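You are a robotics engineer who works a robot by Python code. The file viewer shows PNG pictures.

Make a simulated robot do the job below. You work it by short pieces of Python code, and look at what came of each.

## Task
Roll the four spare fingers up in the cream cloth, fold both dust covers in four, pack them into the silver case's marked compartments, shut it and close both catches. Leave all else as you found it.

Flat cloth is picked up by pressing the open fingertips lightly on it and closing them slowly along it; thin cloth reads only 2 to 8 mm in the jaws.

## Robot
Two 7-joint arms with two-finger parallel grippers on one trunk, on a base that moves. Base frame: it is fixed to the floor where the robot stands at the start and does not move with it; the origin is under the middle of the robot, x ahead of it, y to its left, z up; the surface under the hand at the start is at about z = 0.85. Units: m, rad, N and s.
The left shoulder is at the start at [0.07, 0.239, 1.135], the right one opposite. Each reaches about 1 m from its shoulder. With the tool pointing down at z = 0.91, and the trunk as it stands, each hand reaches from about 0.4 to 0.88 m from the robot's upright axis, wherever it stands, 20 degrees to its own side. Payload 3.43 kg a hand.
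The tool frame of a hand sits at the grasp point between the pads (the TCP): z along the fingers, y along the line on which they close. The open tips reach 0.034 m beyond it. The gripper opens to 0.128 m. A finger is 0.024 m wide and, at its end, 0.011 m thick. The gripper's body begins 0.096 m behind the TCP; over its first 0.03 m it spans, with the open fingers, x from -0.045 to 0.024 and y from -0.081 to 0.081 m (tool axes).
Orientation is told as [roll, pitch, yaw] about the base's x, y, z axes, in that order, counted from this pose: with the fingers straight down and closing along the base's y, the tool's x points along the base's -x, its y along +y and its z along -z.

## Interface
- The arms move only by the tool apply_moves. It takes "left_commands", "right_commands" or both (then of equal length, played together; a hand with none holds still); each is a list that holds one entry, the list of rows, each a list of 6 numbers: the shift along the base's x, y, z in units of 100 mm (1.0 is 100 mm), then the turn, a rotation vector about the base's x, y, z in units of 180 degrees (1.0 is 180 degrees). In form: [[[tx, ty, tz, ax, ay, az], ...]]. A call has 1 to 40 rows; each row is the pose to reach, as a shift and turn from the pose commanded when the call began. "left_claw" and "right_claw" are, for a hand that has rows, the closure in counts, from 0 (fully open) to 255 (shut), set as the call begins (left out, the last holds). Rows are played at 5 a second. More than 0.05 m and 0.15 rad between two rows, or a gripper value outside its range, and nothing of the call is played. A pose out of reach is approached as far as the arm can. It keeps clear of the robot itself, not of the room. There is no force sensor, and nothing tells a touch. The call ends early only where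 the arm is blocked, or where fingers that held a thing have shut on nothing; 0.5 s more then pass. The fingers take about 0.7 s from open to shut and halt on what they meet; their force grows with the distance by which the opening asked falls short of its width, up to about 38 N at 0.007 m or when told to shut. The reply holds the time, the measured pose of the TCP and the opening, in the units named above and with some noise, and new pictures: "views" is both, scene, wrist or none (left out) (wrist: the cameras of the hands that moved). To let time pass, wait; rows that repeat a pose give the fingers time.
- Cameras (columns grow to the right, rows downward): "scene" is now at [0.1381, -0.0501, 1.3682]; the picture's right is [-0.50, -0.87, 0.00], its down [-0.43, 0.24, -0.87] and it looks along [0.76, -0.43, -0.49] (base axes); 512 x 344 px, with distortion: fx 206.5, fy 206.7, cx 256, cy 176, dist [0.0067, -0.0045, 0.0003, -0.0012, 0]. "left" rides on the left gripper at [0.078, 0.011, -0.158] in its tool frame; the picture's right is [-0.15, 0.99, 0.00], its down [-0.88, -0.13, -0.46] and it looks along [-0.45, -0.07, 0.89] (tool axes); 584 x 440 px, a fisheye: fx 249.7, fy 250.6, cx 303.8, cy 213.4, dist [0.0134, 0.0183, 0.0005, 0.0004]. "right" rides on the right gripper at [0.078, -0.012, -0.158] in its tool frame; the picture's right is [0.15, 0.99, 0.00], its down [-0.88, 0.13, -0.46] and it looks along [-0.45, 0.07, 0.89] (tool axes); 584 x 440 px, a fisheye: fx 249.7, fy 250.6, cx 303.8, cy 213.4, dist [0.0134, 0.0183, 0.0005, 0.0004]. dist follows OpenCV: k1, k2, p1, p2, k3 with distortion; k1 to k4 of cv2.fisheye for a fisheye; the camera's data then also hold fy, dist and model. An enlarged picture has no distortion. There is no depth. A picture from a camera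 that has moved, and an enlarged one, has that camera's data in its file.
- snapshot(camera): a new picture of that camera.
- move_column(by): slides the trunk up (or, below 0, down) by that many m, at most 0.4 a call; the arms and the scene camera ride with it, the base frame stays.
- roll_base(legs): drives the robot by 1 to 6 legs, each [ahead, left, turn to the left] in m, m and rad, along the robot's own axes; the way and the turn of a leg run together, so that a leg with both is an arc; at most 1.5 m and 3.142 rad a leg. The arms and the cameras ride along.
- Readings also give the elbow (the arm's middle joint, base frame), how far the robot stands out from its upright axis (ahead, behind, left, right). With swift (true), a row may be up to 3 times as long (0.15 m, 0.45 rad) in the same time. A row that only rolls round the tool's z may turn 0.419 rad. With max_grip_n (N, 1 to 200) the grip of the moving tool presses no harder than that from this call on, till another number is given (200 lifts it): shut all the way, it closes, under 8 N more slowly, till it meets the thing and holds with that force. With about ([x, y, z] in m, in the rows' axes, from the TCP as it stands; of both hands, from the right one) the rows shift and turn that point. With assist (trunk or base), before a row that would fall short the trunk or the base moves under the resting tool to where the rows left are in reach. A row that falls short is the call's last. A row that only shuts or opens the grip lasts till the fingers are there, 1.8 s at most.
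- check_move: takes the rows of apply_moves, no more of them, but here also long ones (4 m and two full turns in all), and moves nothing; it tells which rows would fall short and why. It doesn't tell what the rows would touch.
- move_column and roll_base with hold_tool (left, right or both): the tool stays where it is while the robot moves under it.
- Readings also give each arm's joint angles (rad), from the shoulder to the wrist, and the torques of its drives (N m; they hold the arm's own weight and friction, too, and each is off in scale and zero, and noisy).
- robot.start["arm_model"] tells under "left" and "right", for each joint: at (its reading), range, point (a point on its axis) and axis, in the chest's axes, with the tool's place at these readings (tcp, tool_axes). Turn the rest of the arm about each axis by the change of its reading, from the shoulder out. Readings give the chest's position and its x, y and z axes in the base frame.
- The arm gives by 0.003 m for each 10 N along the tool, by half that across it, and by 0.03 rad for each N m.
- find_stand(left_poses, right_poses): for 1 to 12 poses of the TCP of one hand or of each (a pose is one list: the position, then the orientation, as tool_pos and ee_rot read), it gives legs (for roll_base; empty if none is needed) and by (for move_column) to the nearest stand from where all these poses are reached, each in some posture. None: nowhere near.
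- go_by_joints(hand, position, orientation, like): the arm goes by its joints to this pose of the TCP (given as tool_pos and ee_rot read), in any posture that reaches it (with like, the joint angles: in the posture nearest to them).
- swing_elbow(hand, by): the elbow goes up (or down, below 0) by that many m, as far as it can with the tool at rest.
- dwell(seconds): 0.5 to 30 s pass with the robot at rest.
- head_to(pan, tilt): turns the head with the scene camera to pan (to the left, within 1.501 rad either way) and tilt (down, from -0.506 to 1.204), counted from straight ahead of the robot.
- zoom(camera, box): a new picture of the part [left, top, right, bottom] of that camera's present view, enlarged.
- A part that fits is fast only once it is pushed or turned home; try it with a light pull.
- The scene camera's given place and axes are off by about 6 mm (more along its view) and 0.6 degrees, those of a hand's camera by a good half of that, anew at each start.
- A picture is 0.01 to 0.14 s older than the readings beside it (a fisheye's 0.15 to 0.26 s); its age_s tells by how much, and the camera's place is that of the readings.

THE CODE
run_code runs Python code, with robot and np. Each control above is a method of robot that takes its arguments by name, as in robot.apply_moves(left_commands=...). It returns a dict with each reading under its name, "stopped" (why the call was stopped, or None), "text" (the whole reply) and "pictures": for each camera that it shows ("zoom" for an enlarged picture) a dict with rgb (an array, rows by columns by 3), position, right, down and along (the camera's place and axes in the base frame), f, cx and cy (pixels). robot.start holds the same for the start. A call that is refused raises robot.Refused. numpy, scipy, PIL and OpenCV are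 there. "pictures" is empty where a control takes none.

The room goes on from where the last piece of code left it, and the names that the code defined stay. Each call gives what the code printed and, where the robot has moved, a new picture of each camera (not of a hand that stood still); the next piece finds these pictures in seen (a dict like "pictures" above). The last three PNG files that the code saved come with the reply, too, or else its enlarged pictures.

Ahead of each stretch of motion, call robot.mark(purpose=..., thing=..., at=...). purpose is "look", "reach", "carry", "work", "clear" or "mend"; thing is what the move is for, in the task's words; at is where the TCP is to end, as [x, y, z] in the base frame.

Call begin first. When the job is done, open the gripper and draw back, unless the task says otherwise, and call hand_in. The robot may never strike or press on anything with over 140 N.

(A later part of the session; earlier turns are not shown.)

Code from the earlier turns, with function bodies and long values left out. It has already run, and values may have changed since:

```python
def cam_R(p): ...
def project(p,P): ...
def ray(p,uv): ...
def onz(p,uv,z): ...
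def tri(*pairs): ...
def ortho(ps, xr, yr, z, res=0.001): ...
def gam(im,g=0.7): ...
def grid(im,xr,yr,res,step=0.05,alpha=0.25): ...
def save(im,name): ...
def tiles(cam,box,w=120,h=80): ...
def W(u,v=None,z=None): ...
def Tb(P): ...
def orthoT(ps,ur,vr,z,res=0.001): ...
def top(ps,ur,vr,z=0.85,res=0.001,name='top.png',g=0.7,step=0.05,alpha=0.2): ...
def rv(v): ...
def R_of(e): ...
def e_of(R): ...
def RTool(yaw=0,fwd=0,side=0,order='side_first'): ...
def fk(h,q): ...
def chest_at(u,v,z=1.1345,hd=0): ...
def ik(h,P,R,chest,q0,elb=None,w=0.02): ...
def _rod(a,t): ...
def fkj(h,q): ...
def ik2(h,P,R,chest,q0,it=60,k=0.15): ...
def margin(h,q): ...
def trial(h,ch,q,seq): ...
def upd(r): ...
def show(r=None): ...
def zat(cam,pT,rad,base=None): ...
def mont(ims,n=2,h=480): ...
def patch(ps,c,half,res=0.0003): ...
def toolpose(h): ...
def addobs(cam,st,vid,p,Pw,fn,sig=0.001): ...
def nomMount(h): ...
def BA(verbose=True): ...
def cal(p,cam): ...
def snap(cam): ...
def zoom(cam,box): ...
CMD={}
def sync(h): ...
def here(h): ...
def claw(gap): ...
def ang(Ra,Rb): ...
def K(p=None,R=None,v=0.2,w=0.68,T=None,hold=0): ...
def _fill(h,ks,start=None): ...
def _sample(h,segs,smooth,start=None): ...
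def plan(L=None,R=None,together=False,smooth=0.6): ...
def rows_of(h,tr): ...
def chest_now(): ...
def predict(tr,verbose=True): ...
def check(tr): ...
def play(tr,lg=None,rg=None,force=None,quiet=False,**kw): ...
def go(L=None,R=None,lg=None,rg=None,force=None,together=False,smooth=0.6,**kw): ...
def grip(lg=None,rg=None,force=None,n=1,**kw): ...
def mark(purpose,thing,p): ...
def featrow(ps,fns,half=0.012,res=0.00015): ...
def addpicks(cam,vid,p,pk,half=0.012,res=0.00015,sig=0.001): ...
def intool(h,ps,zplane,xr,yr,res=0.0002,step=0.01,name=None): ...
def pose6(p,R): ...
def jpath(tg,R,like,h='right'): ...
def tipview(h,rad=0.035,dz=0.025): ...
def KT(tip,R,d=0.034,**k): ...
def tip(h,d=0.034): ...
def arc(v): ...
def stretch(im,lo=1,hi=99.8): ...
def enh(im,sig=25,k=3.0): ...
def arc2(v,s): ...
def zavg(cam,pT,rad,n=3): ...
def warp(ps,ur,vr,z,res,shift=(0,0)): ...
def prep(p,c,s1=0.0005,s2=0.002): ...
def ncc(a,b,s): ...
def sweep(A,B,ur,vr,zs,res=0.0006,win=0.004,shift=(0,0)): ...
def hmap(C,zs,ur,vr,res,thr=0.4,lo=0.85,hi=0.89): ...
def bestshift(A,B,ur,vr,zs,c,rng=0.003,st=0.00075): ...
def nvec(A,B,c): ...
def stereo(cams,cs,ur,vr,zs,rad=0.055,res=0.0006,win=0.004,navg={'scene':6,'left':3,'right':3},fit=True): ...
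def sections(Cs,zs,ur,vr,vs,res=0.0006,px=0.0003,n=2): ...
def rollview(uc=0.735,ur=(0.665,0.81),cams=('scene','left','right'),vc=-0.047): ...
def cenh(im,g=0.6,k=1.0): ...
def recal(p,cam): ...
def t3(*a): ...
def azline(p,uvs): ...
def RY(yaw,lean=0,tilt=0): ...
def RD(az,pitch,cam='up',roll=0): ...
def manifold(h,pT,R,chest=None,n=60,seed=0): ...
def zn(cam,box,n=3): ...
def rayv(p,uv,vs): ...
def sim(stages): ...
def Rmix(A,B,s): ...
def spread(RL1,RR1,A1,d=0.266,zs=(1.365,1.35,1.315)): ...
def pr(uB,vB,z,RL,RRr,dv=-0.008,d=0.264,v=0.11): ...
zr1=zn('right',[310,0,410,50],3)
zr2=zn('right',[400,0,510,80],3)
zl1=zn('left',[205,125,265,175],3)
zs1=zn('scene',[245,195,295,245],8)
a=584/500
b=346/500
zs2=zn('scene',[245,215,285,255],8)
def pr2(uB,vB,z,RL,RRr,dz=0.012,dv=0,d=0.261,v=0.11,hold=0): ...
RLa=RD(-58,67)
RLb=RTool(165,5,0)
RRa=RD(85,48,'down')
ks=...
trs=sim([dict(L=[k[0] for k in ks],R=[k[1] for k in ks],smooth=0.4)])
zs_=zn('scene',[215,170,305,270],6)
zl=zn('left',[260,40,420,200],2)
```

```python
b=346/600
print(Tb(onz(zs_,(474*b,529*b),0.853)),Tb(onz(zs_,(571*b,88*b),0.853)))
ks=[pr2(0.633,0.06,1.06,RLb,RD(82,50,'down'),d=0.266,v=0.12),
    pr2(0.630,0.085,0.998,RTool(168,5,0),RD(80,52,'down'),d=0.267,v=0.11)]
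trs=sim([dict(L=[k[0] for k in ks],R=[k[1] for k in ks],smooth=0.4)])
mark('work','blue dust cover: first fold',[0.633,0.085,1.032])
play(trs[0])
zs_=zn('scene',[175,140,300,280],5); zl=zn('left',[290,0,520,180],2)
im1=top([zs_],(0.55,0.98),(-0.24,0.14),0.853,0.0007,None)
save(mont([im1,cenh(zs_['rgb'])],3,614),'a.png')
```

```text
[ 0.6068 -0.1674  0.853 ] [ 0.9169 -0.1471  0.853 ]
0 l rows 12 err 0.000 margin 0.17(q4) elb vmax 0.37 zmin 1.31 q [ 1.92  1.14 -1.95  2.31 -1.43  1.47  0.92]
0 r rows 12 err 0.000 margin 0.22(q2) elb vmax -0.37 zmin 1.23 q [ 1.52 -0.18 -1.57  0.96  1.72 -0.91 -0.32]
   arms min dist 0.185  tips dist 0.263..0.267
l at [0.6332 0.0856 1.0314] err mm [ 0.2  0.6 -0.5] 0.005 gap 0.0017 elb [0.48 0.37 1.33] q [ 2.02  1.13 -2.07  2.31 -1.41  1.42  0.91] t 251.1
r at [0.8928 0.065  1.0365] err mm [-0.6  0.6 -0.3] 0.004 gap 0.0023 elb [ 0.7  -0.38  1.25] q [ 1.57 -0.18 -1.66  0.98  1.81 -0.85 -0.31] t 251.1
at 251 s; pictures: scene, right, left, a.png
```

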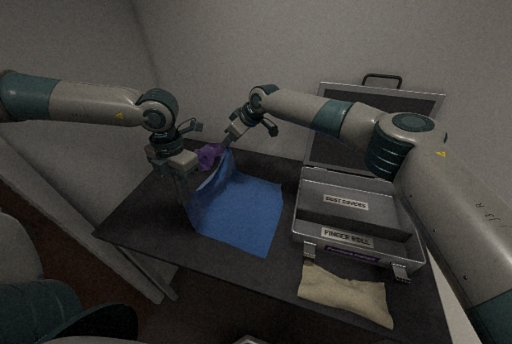

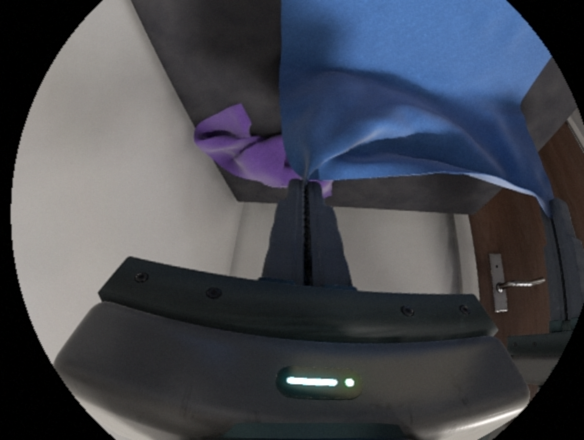

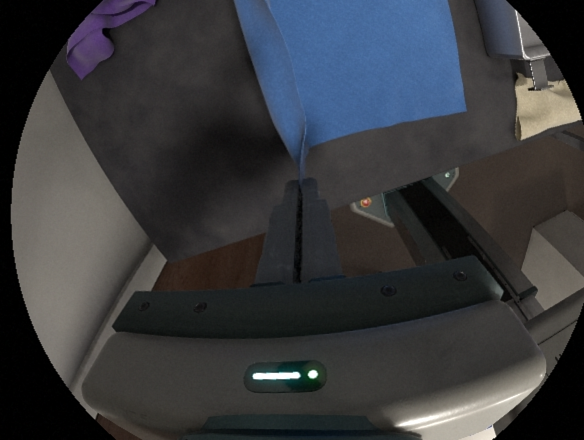

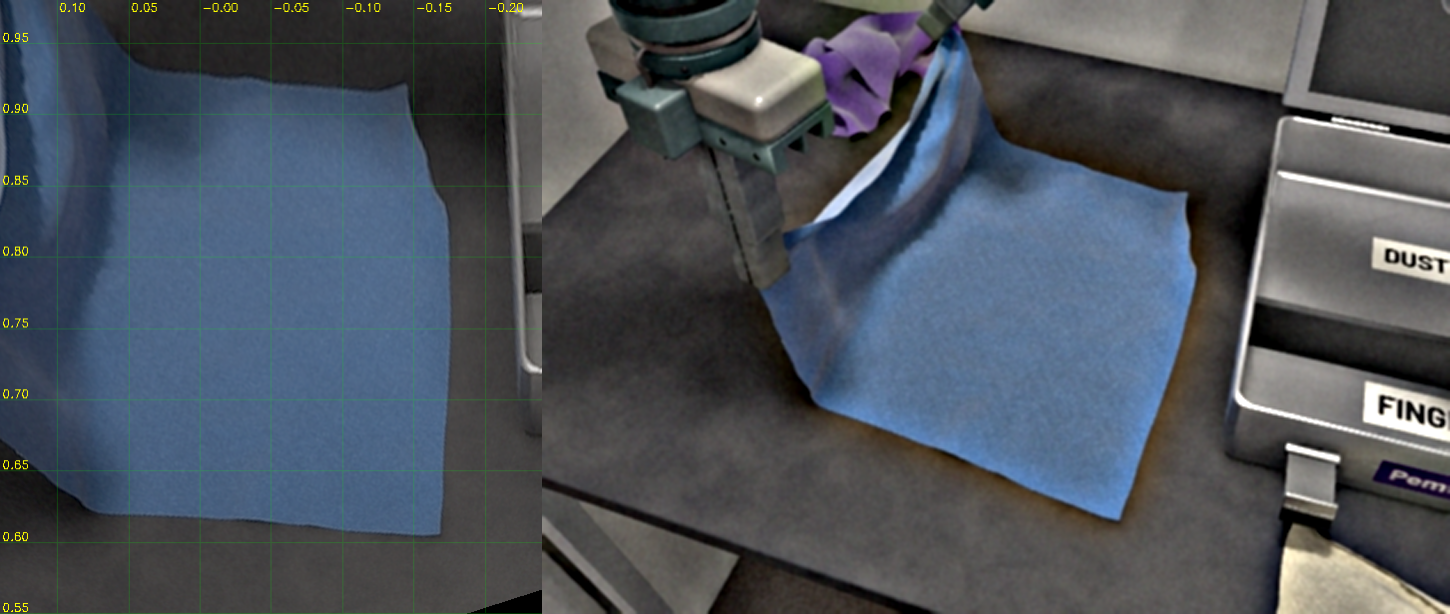

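```python
z1=zavg('scene',[0.88,-0.15,0.853],0.06,10)
save(mont([cenh(z1['rgb'],0.6,2.5)],1,600),'b.png')
Rp=snap('right'); print(project(Rp,W([0.9,-0.15,0.853])), project(snap('left'),W([0.9,-0.15,0.853])))
ks=[pr2(0.633,0.0,1.16,Rmix(RLa,RLb,0.6),RRa,d=0.263,v=0.14),pr2(0.633,0.075,1.155,Rmix(RLa,RLb,0.8),RD(82,48,'down'),d=0.264,v=0.12),pr2(0.633,0.135,1.0,RTool(175,5,-10),RD(80,48,'down'),d=0.266,v=0.12)]
trs=sim([dict(L=[k[0] for k in ks],R=[k[1] for k in ks],smooth=0.4)])
```

```text
[ 300.3099 -153.5351] [399.5733 -90.2883]
0 l rows 19 err 0.000 margin 0.17(q4) elb vmax 0.38 zmin 1.31 q [ 1.91  1.14 -1.95  2.3  -1.51  1.63  1.03]
0 r rows 19 err 0.000 margin 0.11(q2) elb vmax -0.33 zmin 1.22 q [ 1.47 -0.29 -1.5   0.8   1.7  -0.88 -0.4 ]
   arms min dist 0.176  tips dist 0.263..0.267
at 251 s; pictures: b.png
```

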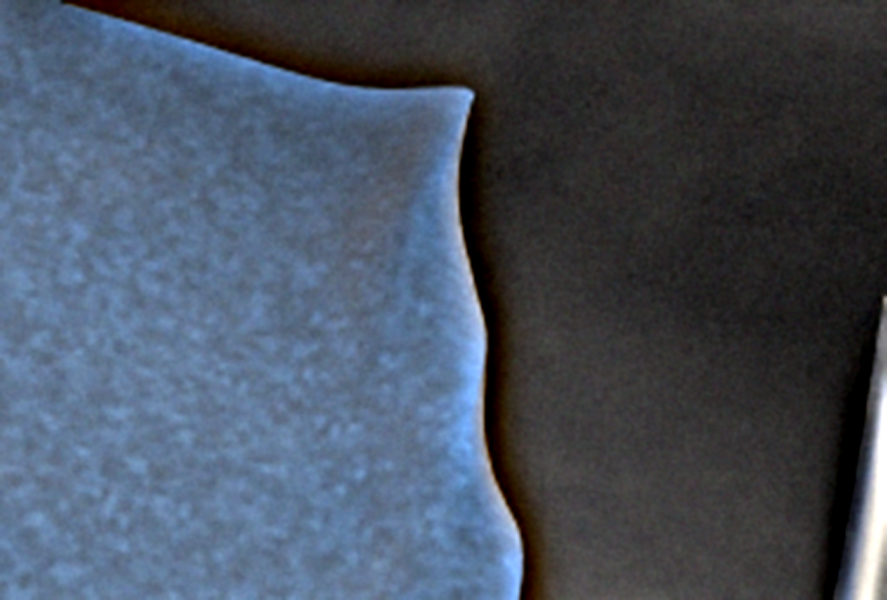

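View /workdir/runs/start0/b.png

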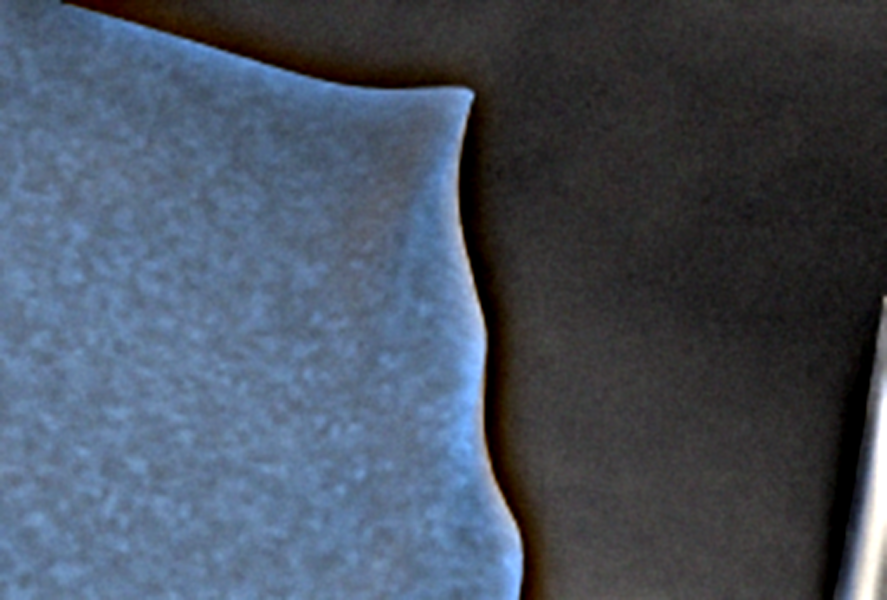

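```python
ks=[pr2(0.633,0.045,1.15,Rmix(RLa,RLb,0.8),RD(82,48,'down'),d=0.264,v=0.10)]
trs=sim([dict(L=[k[0] for k in ks],R=[k[1] for k in ks],smooth=0.4)])
mark('mend','blue dust cover: draw out the tucked corner',[0.633,0.048,1.184])
play(trs[0])
zs_=zn('scene',[175,140,300,280],5); z1=zavg('scene',[0.88,-0.11,0.853],0.07,6)
im1=top([zs_],(0.55,0.98),(-0.24,0.14),0.853,0.0007,None)
save(mont([im1,cenh(z1['rgb'],0.6,2)],3,614),'a.png')
```

```text
0 l rows 10 err 0.000 margin 0.20(q4) elb vmax 0.37 zmin 1.33 q [ 2.17  1.06 -1.77  2.26 -1.11  1.61  0.78]
0 r rows 10 err 0.000 margin 0.22(q2) elb vmax -0.37 zmin 1.25 q [ 1.69 -0.06 -1.45  1.08  1.84 -1.02 -0.33]
   arms min dist 0.186  tips dist 0.264..0.267
l at [0.6341 0.048  1.1834] err mm [ 0.8  1.3 -0.6] 0.003 gap 0.0017 elb [0.47 0.35 1.4 ] q [ 2.27  1.06 -1.89  2.27 -1.1   1.56  0.75] t 253.8
r at [0.8937 0.0235 1.1874] err mm [-0.1  1.   0.1] 0.003 gap 0.0023 elb [ 0.7  -0.43  1.32] q [ 1.73 -0.05 -1.52  1.1   1.91 -0.98 -0.33] t 253.8
at 254 s; pictures: scene, right, left, a.png
```

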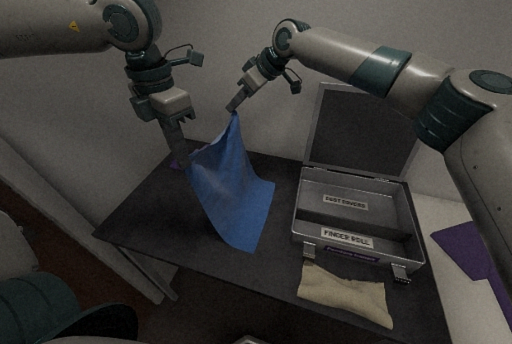

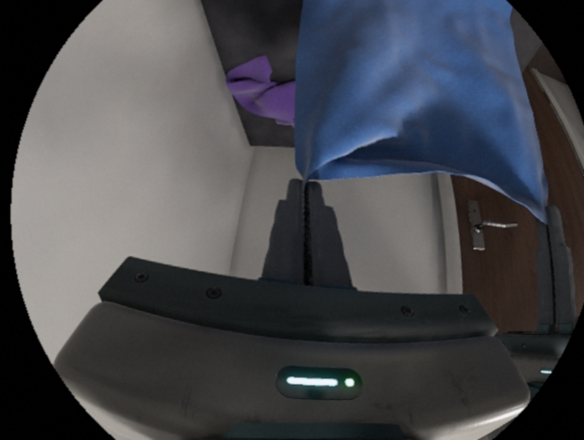

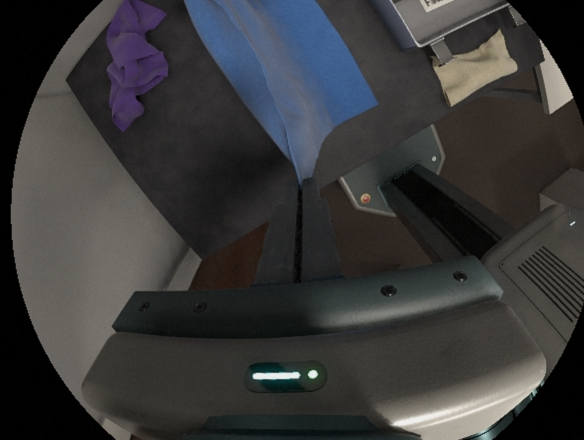

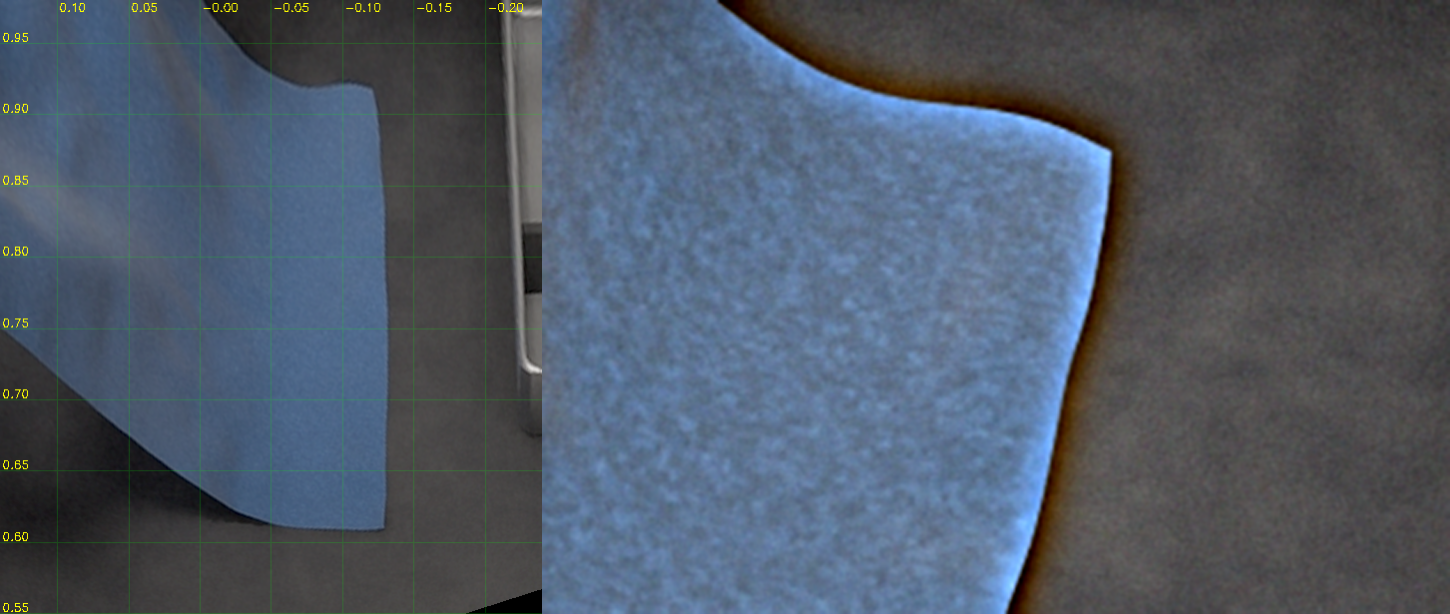

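```python
ks=[pr2(0.630,0.095,1.06,RLb,RD(82,50,'down'),d=0.266,dv=0.003,v=0.12),
    pr2(0.628,0.108,1.000,RTool(172,5,-5),RD(80,50,'down'),d=0.267,dv=0.004,v=0.10,hold=0.2),
    pr2(0.624,0.055,1.018,RTool(174,5,-5),RD(80,52,'down'),d=0.267,dv=0.003,v=0.10),
    pr2(0.621,-0.015,1.000,RTool(176,5,-8),RD(82,55,'down'),d=0.267,dv=0.002,dz=0.01),
    pr2(0.619,-0.075,0.940,RTool(178,5,-12),RD(84,58,'down'),d=0.267,dv=0.0,dz=0.007),
    pr2(0.618,-0.106,0.870,RTool(180,5,-15),RD(85,60,'down'),d=0.267,dv=-0.003,dz=0.002,v=0.09)]
trs=sim([dict(L=[k[0] for k in ks],R=[k[1] for k in ks],smooth=0.4)])
mark('work','blue dust cover: first fold',[0.621,-0.115,0.903])
play(trs[0])
zs_=zn('scene',[175,140,300,280],5); zl=zn('left',[110,0,350,220],2); zr=zn('right',[230,130,560,290],2)
im1=top([zs_],(0.55,0.98),(-0.24,0.14),0.856,0.0007,None)
save(mont([im1,cenh(zl['rgb'],0.7,1.5),cenh(zr['rgb'],0.6)],3,614),'a.png')
```

```text
0 l rows 26 err 0.000 margin 0.15(q4) elb vmax 0.38 zmin 1.25 q [ 1.6   0.4  -2.    2.19 -1.65  1.46  1.79]
0 r rows 26 err 0.000 margin 0.17(q2) elb vmax -0.35 zmin 1.15 q [ 1.33  0.19 -1.59  1.29  1.58 -0.96 -0.45]
   arms min dist 0.173  tips dist 0.264..0.267
l at [ 0.6205 -0.1147  0.9025] err mm [-0.4  0.1 -0.2] 0.005 gap 0.0017 elb [0.69 0.11 1.3 ] q [ 1.71  0.35 -2.13  2.21 -1.62  1.31  1.8 ] t 260.0
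r at [ 0.8828 -0.1261  0.9014] err mm [-0.7 -0.2 -0. ] 0.003 gap 0.0023 elb [ 0.71 -0.53  1.2 ] q [ 1.45  0.18 -1.78  1.31  1.72 -0.83 -0.44] t 260.0
at 260 s; pictures: scene, right, left, a.png
```

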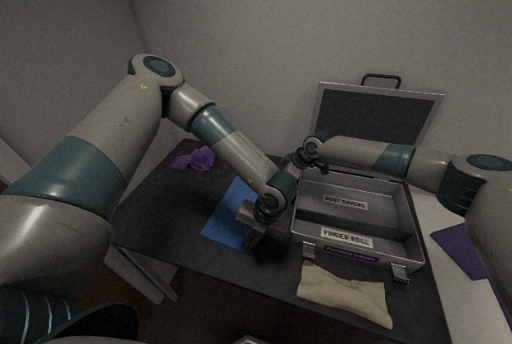

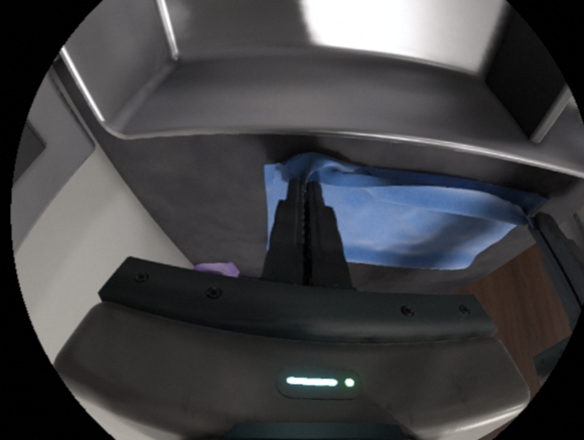

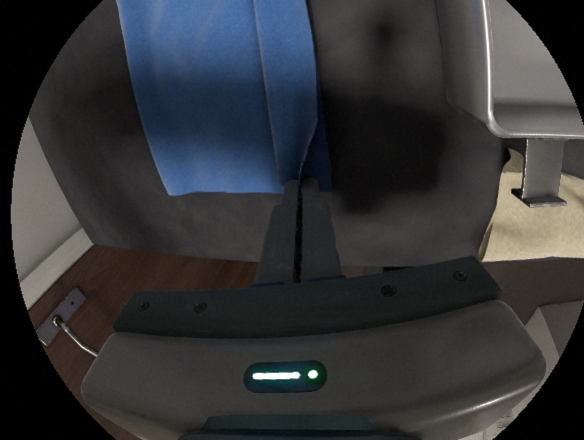

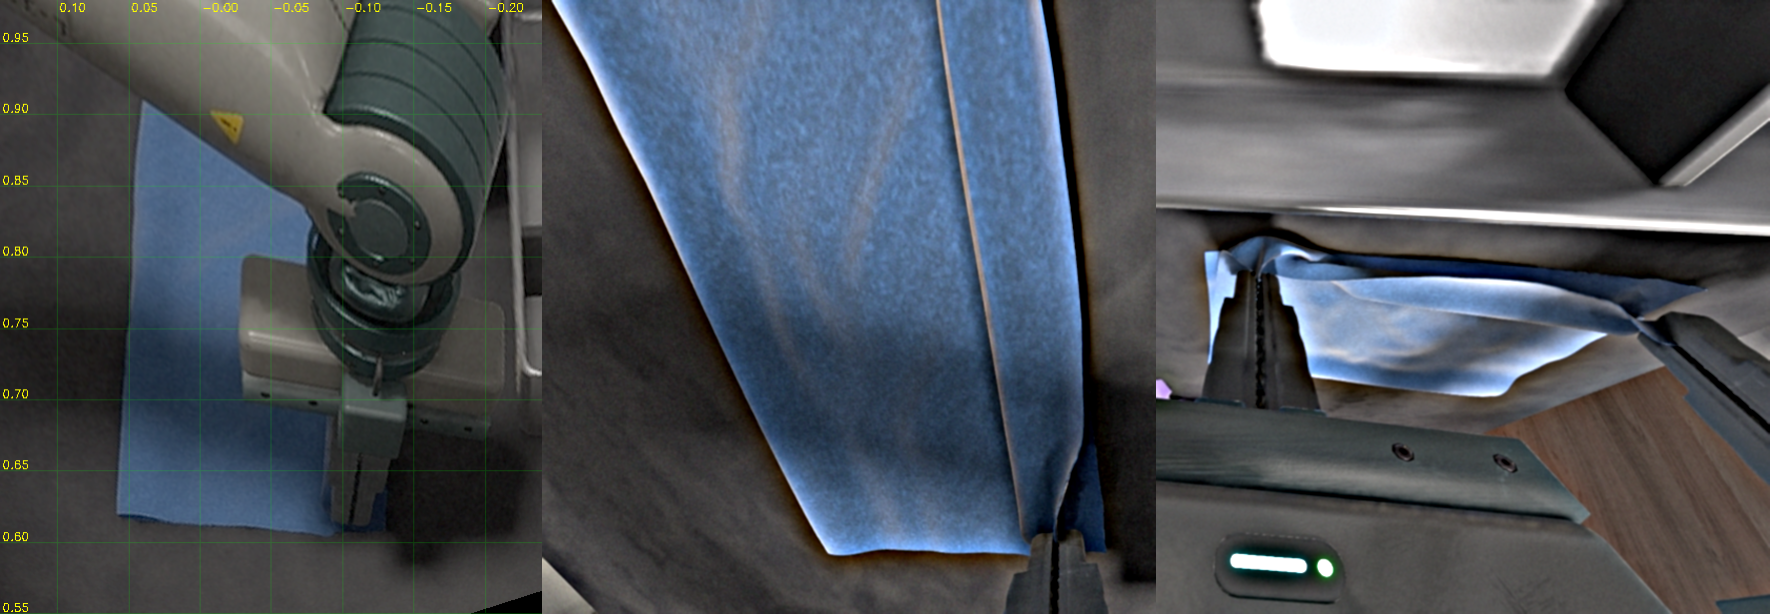

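```python
ks=[pr2(0.622,-0.02,0.985,RTool(176,5,-8),RD(82,55,'down'),d=0.267,dv=0.002,dz=0.008,v=0.13),
    pr2(0.628,0.110,0.998,RTool(172,5,-5),RD(80,50,'down'),d=0.267,dv=0.004,dz=0.010,v=0.12,hold=0.3),
    pr2(0.624,0.035,0.972,RTool(175,5,-7),RD(81,53,'down'),d=0.267,dv=0.002,dz=0.008,v=0.10),
    pr2(0.619,-0.075,0.882,RTool(179,5,-13),RD(84,58,'down'),d=0.267,dv=0.0,dz=0.004),
    pr2(0.618,-0.104,0.869,RTool(180,5,-15),RD(85,60,'down'),d=0.267,dv=-0.003,dz=0.002,v=0.08)]
trs=sim([dict(L=[k[0] for k in ks],R=[k[1] for k in ks],smooth=0.4)])
mark('mend','blue dust cover: first fold without the pleat',[0.621,-0.113,0.902])
play(trs[0])
def look3():
    global zs_,zl,zr
    zs_=zn('scene',[175,140,300,280],5); zl=zn('left',[100,0,350,220],2); zr=zn('right',[230,130,560,290],2)
    im1=top([zs_],(0.55,0.98),(-0.24,0.14),0.856,0.0007,None)
    save(mont([im1,cenh(zl['rgb'],0.7,1.5),cenh(zr['rgb'],0.6)],3,614),'a.png')
look3()
```

```text
0 l rows 28 err 0.000 margin 0.15(q4) elb vmax 0.37 zmin 1.24 q [ 1.56  0.42 -1.96  2.2  -1.67  1.5   1.78]
0 r rows 28 err 0.000 margin 0.16(q2) elb vmax -0.35 zmin 1.15 q [ 1.33  0.18 -1.58  1.29  1.57 -0.97 -0.44]
   arms min dist 0.173  tips dist 0.267..0.267
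l at [ 0.621  -0.1125  0.9016] err mm [ 0.1  0.3 -0.1] 0.002 gap 0.0017 elb [0.69 0.12 1.29] q [ 1.69  0.36 -2.11  2.21 -1.63  1.34  1.8 ] t 266.9
r at [ 0.8828 -0.1236  0.9001] err mm [-0.7  0.3 -0.3] 0.003 gap 0.0023 elb [ 0.71 -0.53  1.19] q [ 1.44  0.17 -1.78  1.31  1.72 -0.83 -0.43] t 266.9
at 267 s; pictures: scene, a.png
```

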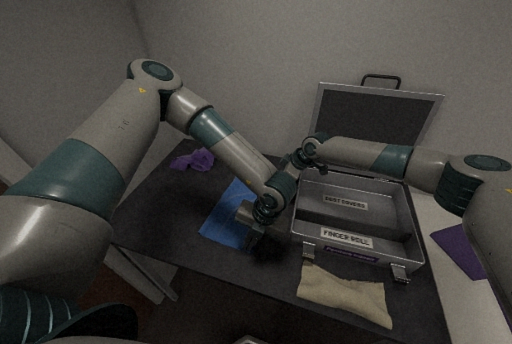

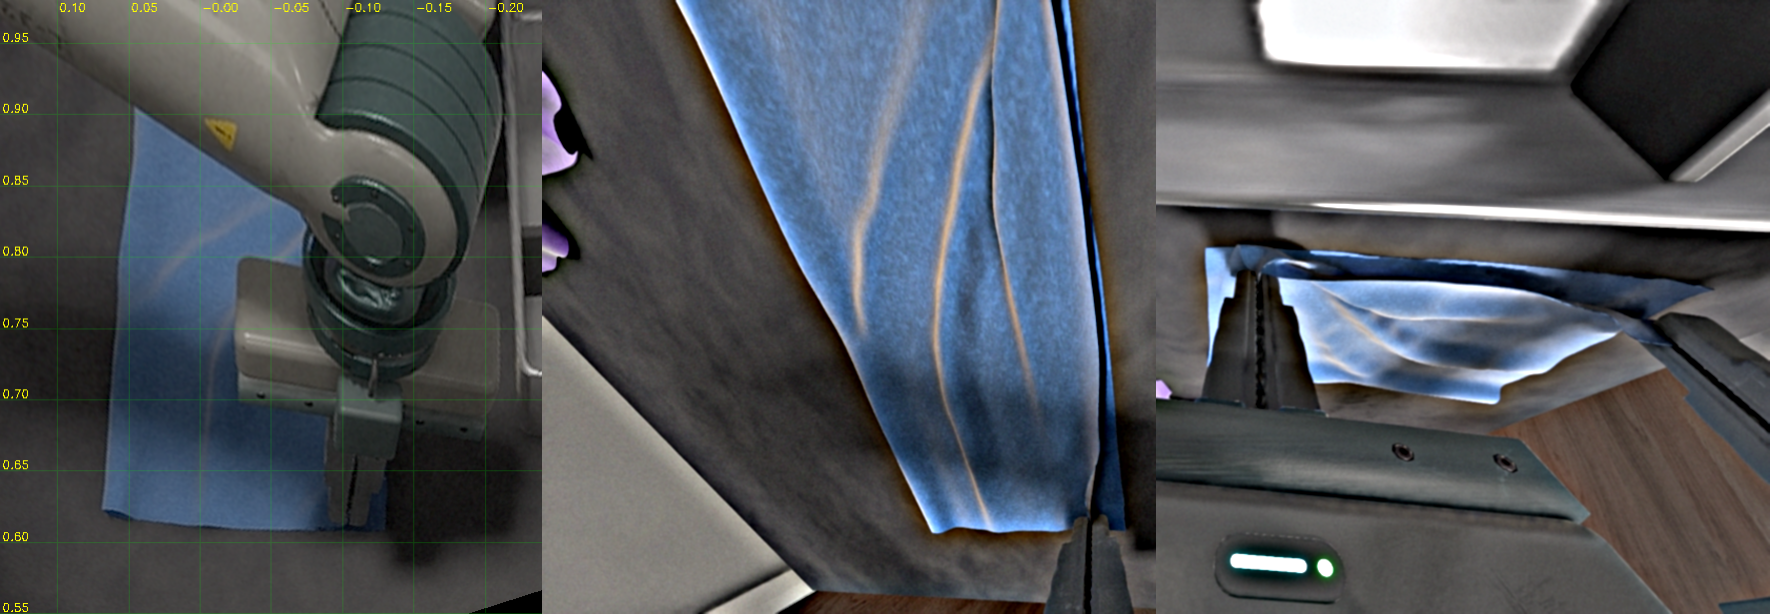

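```python
zr=zn('right',[255,140,365,230],3); z1=zavg('scene',[0.89,-0.03,0.86],0.11,6)
save(mont([cenh(zr['rgb'],0.5,1.0),cenh(z1['rgb'],0.6,1.5)],2,700),'b.png')
```

```text
at 267 s; pictures: b.png
```

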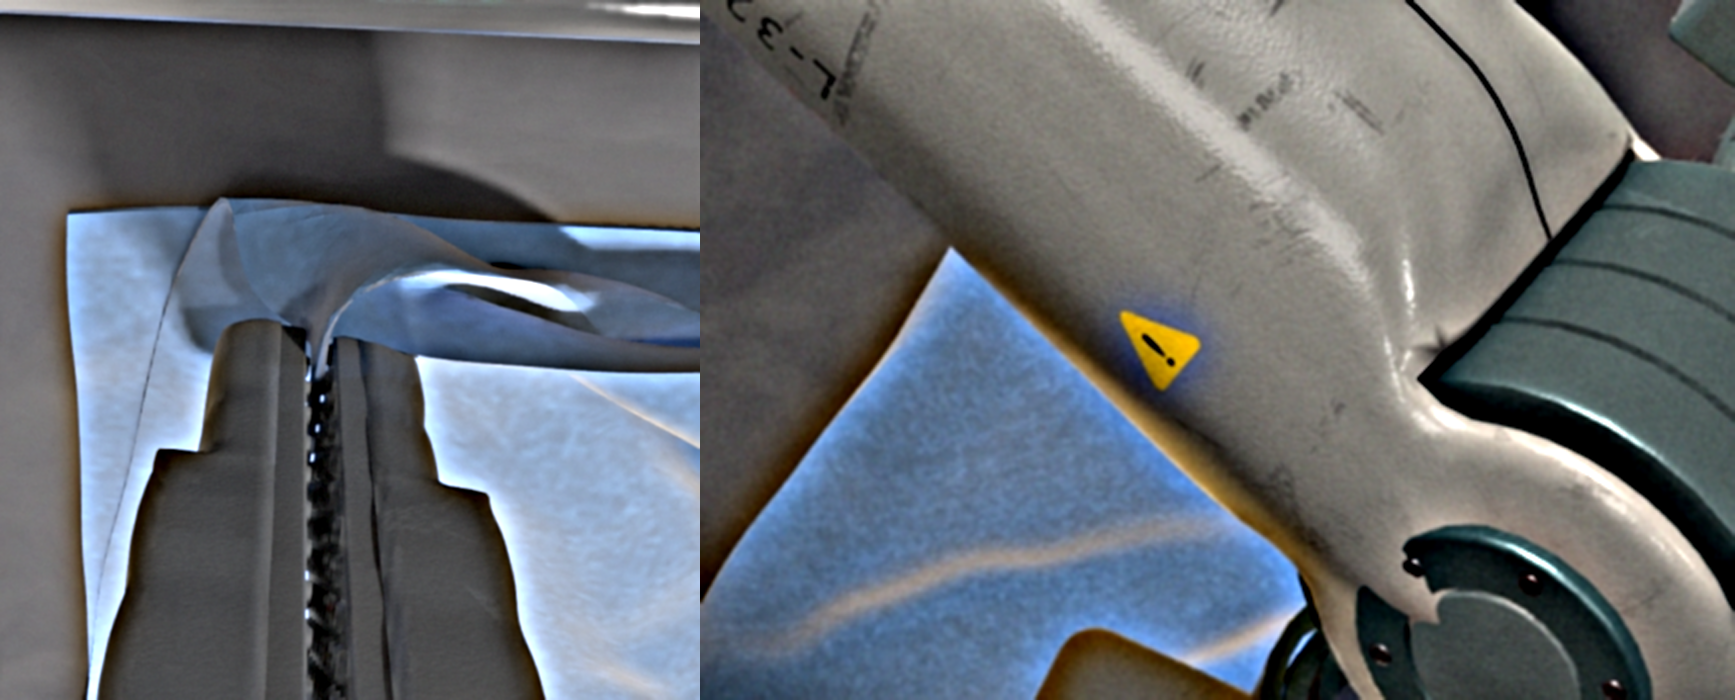

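```python
Rr1=RTool(45,-10,-33); Rr2=RTool(10,0,-33); Rr3=RTool(3,0,-30)
ks=[pr2(0.622,-0.02,0.975,RTool(176,3,-8),Rr1,d=0.270,dv=0.012,dz=0.006,v=0.13),
    pr2(0.626,0.100,0.998,RTool(172,0,-5),Rr2,d=0.274,dv=0.018,dz=0.002,v=0.12,hold=0.3),
    pr2(0.623,0.035,0.968,RTool(175,0,-7),Rr2,d=0.275,dv=0.02,dz=0.0,v=0.10),
    pr2(0.619,-0.075,0.880,RTool(179,2,-13),Rr3,d=0.276,dv=0.022,dz=0.0),
    pr2(0.618,-0.101,0.867,RTool(180,3,-15),Rr3,d=0.277,dv=0.022,dz=0.003,v=0.08)]
trs=sim([dict(L=[k[0] for k in ks],R=[k[1] for k in ks],smooth=0.4)]); print(check(trs[0]))
```

```text
0 l rows 27 err 0.000 margin 0.08(q4) elb vmax 0.38 zmin 1.23 q [ 1.55  0.43 -1.95  2.22 -1.72  1.52  1.82]
0 r rows 27 err 0.068 margin 0.03(q2) elb vmax -0.30 zmin 1.15 q [ 1.33  0.08 -1.57  1.12  1.66 -1.01  0.89]
   arms min dist 0.116  tips dist 0.267..0.278
right hand would fall short: row 12, 13, 14 (row 12: joint 2 at its end (1 is at the shoulder); short by 0.004 m and 0.017 rad; another posture of the arm reaches the last pose; with assist the robot looks for a place from which the rows are in reach)
at 267 s; pictures: scene
```

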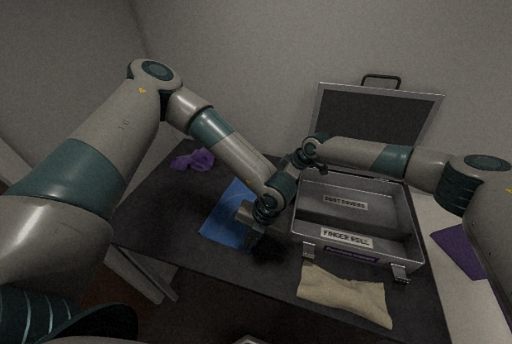

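```python
ks=[pr2(0.622,-0.02,0.975,RTool(176,3,-8),RTool(62,-8,-36),d=0.268,dv=0.008,dz=0.006,v=0.13),
    pr2(0.626,0.100,0.998,RTool(172,2,-5),RTool(40,-10,-42),d=0.271,dv=0.010,dz=0.004,v=0.12,hold=0.3),
    pr2(0.623,0.035,0.968,RTool(175,2,-7),RTool(22,-6,-39),d=0.274,dv=0.018,dz=0.0,v=0.10),
    pr2(0.619,-0.075,0.880,RTool(179,2,-12),RTool(5,0,-35),d=0.276,dv=0.022,dz=0.0),
    pr2(0.618,-0.101,0.867,RTool(180,2,-13),RTool(3,0,-34),d=0.277,dv=0.022,dz=0.004,v=0.08)]
trs=sim([dict(L=[k[0] for k in ks],R=[k[1] for k in ks],smooth=0.4)]); print(check(trs[0]))
for i in range(0,len(trs[0]['left']),3):
    (pl,rl),(pr_,rr)=trs[0]['left'][i],trs[0]['right'][i]
    print(Tb(pl+rl@[0.078,0.011,-0.158]).round(3),Tb(pr_+rr@[0.078,-0.012,-0.158]).round(3),Tb(pr_+rr@[0,-0.081,-0.096]).round(3))
```

```text
0 l rows 27 err 0.000 margin 0.11(q4) elb vmax 0.37 zmin 1.23 q [ 1.55  0.45 -1.95  2.25 -1.75  1.5   1.82]
0 r rows 27 err 0.000 margin 0.20(q2) elb vmax -0.36 zmin 1.14 q [ 1.3   0.12 -1.55  1.15  1.69 -0.96  0.85]
   arms min dist 0.126  tips dist 0.267..0.278
every row is in reach
[ 0.712 -0.161  1.047] [ 0.882 -0.269  1.001] [ 0.96  -0.177  0.986]
[ 0.71  -0.111  1.105] [ 0.865 -0.227  1.045] [ 0.956 -0.148  1.031]
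[ 0.709 -0.055  1.159] [ 0.848 -0.177  1.087] [ 0.949 -0.113  1.072]
[0.708 0.015 1.175] [ 0.836 -0.11   1.091] [ 0.944 -0.06   1.068]
[0.708 0.061 1.184] [ 0.828 -0.063  1.094] [ 0.939 -0.023  1.065]
[0.707 0.018 1.164] [ 0.819 -0.087  1.087] [ 0.928 -0.065  1.038]
[ 0.705 -0.036  1.131] [ 0.816 -0.119  1.07 ] [ 0.917 -0.114  1.003]
[ 0.704 -0.09   1.09 ] [ 0.816 -0.154  1.044] [ 0.908 -0.162  0.965]
[ 0.703 -0.141  1.056] [ 0.818 -0.189  1.024] [ 0.901 -0.206  0.937]
at 267 s; pictures: scene
```

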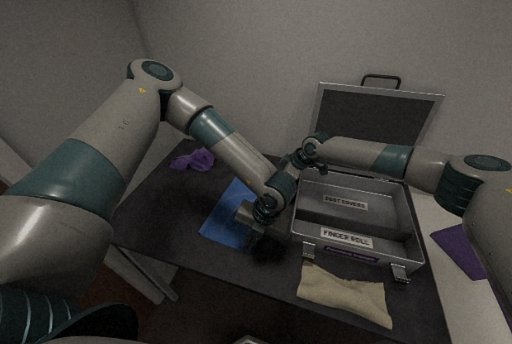

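```python
ks[3]=pr2(0.619,-0.075,0.880,RTool(179,2,-12),RTool(5,0,-30),d=0.276,dv=0.022,dz=0.0)
ks[4]=pr2(0.618,-0.101,0.867,RTool(180,2,-13),RTool(3,0,-27),d=0.277,dv=0.022,dz=0.004,v=0.08)
trs=sim([dict(L=[k[0] for k in ks],R=[k[1] for k in ks],smooth=0.4)])
mark('mend','blue dust cover: even up the first fold',[0.619,-0.109,0.90])
play(trs[0])
zs_=zn('scene',[175,140,300,280],5); zl=zn('left',[100,0,350,220],2); zr=zn('right',[120,20,400,240],2)
im1=top([zs_],(0.55,0.98),(-0.24,0.14),0.856,0.0007,None)
save(mont([im1,cenh(zl['rgb'],0.7,1.5),cenh(zr['rgb'],0.7,1.5)],3,614),'a.png')
```

```text
0 l rows 27 err 0.000 margin 0.11(q4) elb vmax 0.37 zmin 1.23 q [ 1.55  0.45 -1.95  2.25 -1.75  1.5   1.82]
0 r rows 27 err 0.000 margin 0.20(q2) elb vmax -0.36 zmin 1.16 q [ 1.35  0.06 -1.6   1.1   1.66 -1.03  0.92]
   arms min dist 0.118  tips dist 0.267..0.278
l at [ 0.6193 -0.1074  0.9002] err mm [0.2 1.2 0.1] 0.005 gap 0.0017 elb [0.69 0.14 1.28] q [ 1.67  0.41 -2.09  2.27 -1.72  1.35  1.85] t 272.8
r at [ 0.8951 -0.0931  0.9005] err mm [ 0.1  1.3 -0.8] 0.004 gap 0.0023 elb [ 0.71 -0.47  1.21] q [ 1.49  0.04 -1.86  1.12  1.91 -0.87  0.89] t 272.8
at 273 s; pictures: scene, right, left, a.png
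```

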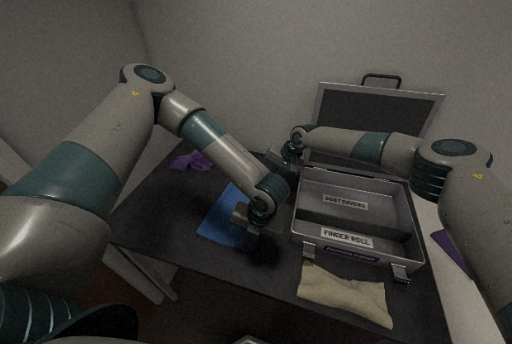

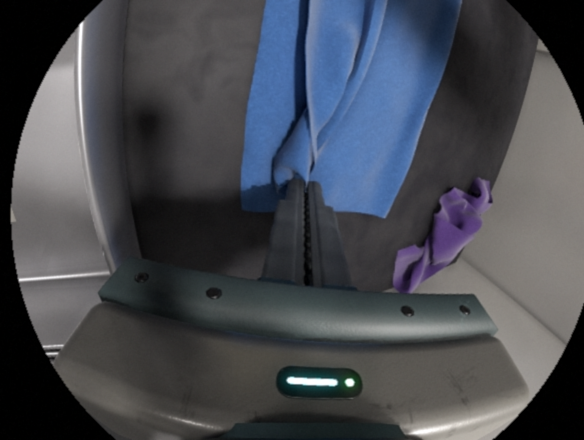

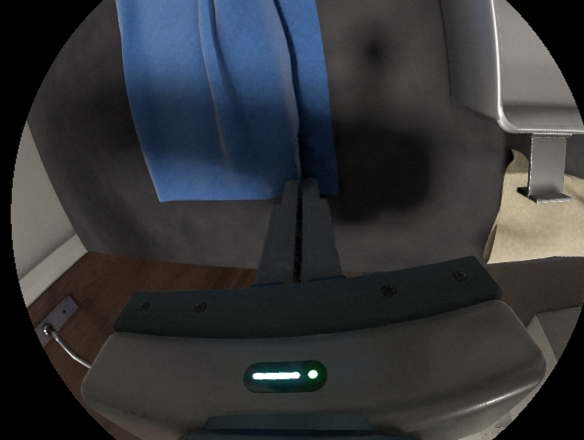

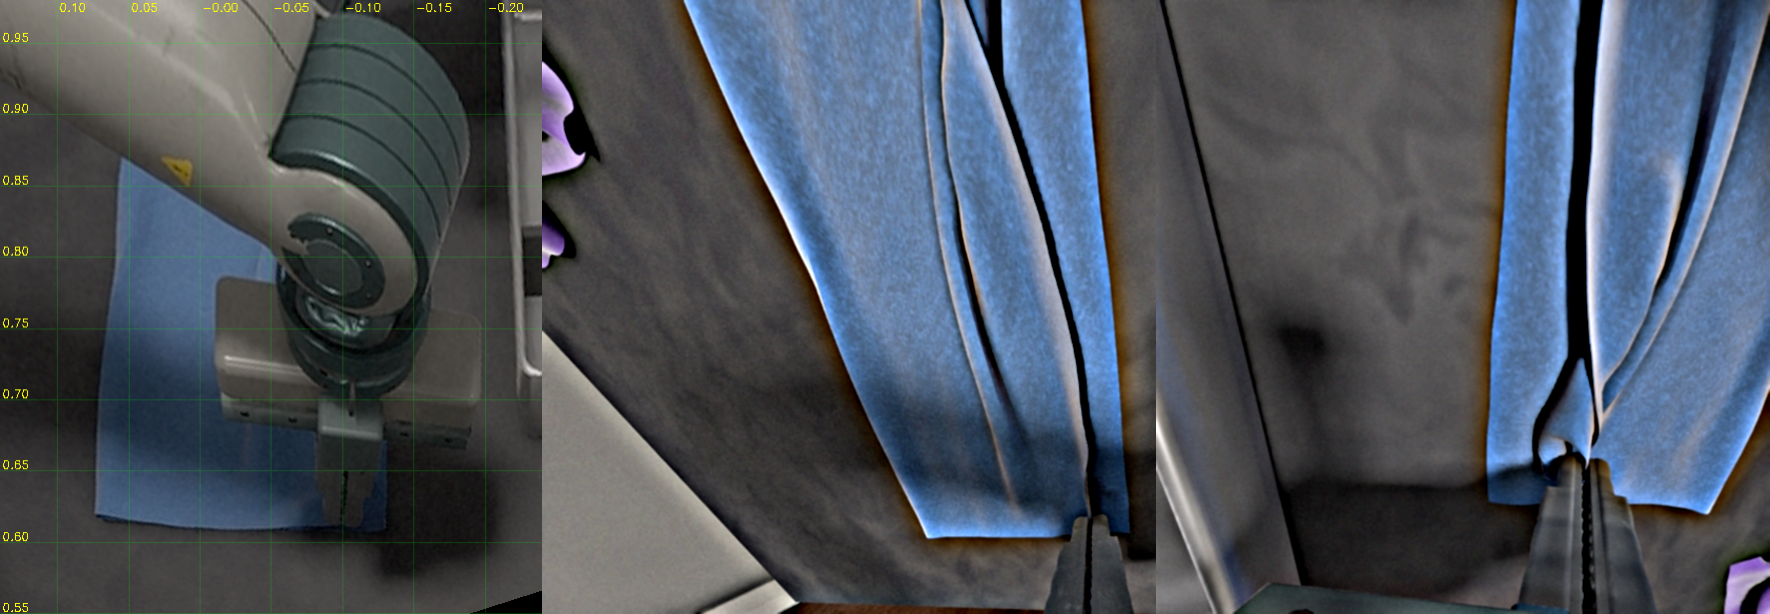

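```python
zr=zn('right',[230,80,380,230],3); Rp=snap('right'); Lp=snap('left')
im1=top([Rp],(0.58,0.96),(-0.16,0.10),0.857,0.0005,None); im2=top([Lp],(0.58,0.96),(-0.16,0.10),0.857,0.0005,None)
save(mont([cenh(zr['rgb'],0.7,1.0),im1,im2],3,760),'b.png')
```

```text
at 273 s; pictures: b.png
```

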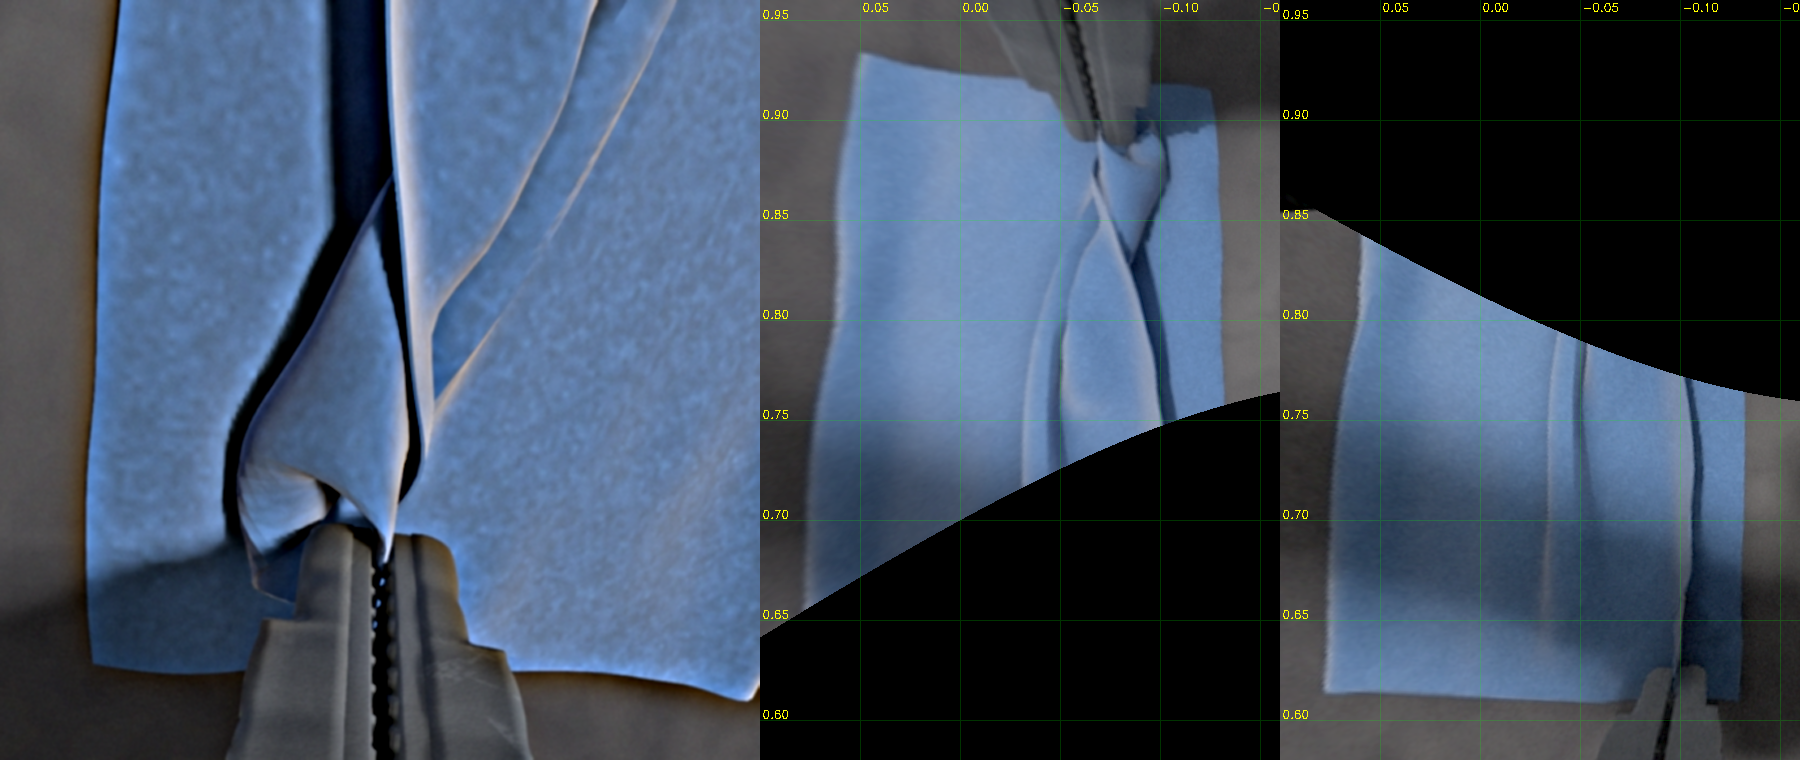

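```python
t0=tip('right'); Rr=CMD['right'][1]
mark('clear','blue dust cover: far corner',[0.885,-0.135,0.965])
go(R=[KT(t0+[0,0,0.004],Rr,T=0.5),KT(t0+[0.002,-0.028,0.012],Rr,v=0.06),KT(t0+[-0.005,-0.04,0.065],RTool(10,0,-22),v=0.1)],rg=0.028,force=200,smooth=0.4)
Rp=snap('right'); zr=zn('right',[230,60,430,260],2)
im1=top([Rp],(0.58,0.96),(-0.19,0.10),0.857,0.0005,None)
save(mont([cenh(zr['rgb'],0.7,1.0),im1],3,760),'b.png')
```

```text
r at [ 0.8897 -0.1315  0.9671] err mm [-0.3  0.3 -0.4] 0.003 gap 0.0281 elb [ 0.71 -0.5   1.27] q [ 1.62  0.11 -1.86  1.25  1.9  -0.97  0.86] t 275.4
at 275 s; pictures: scene, right, b.png
```

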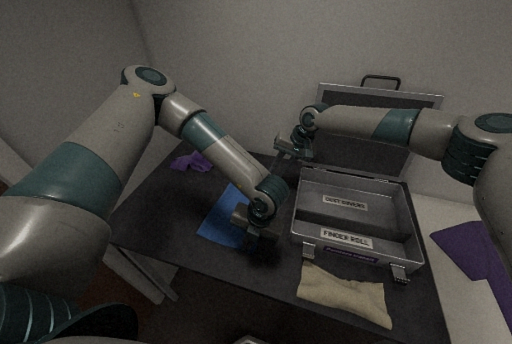

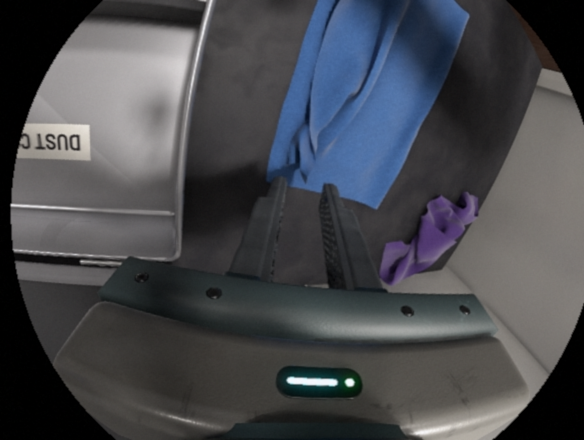

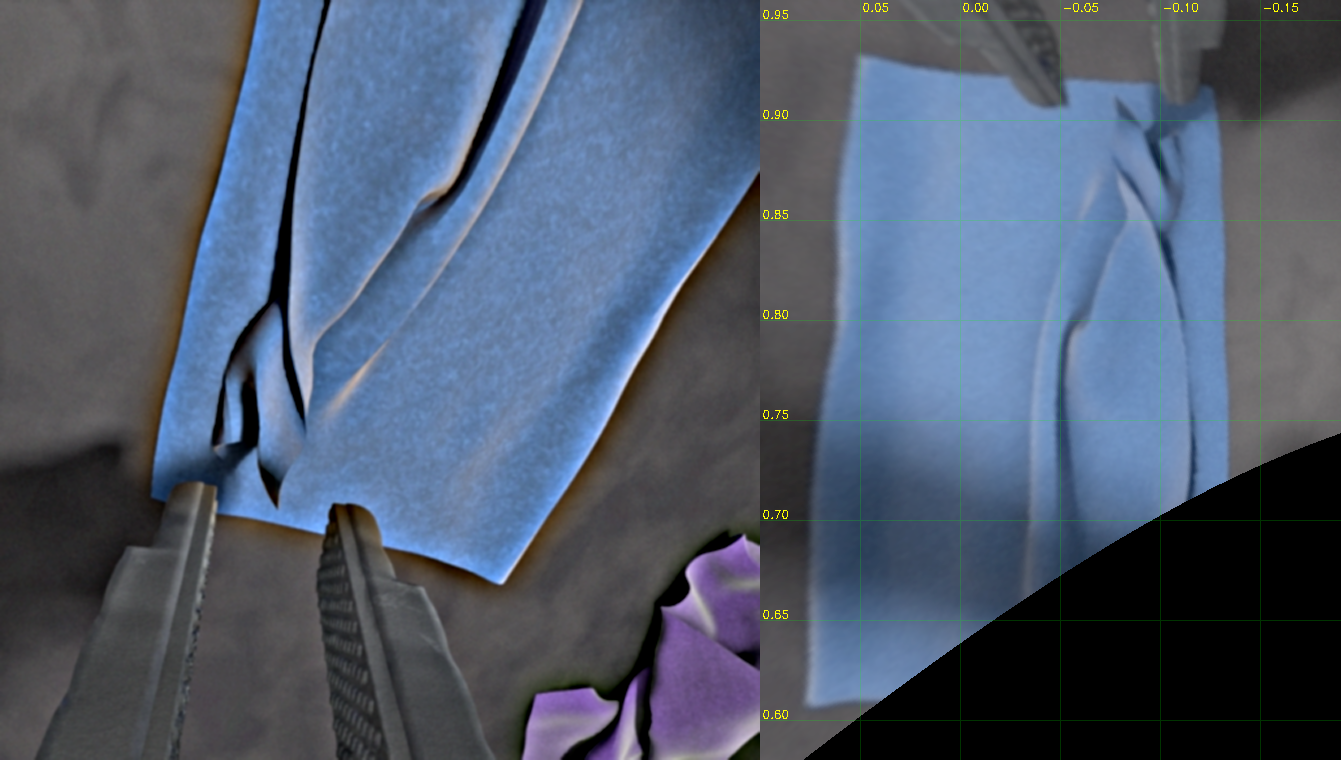

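```python
zr=zn('right',[270,125,335,200],4); zA=zr
save(mont([cenh(zr['rgb'],0.6,0.7)],3,800),'b.png'); print(Tb(zr['position']))
```

```text
[ 0.8157 -0.2122  1.1016]
at 275 s; pictures: b.png
```

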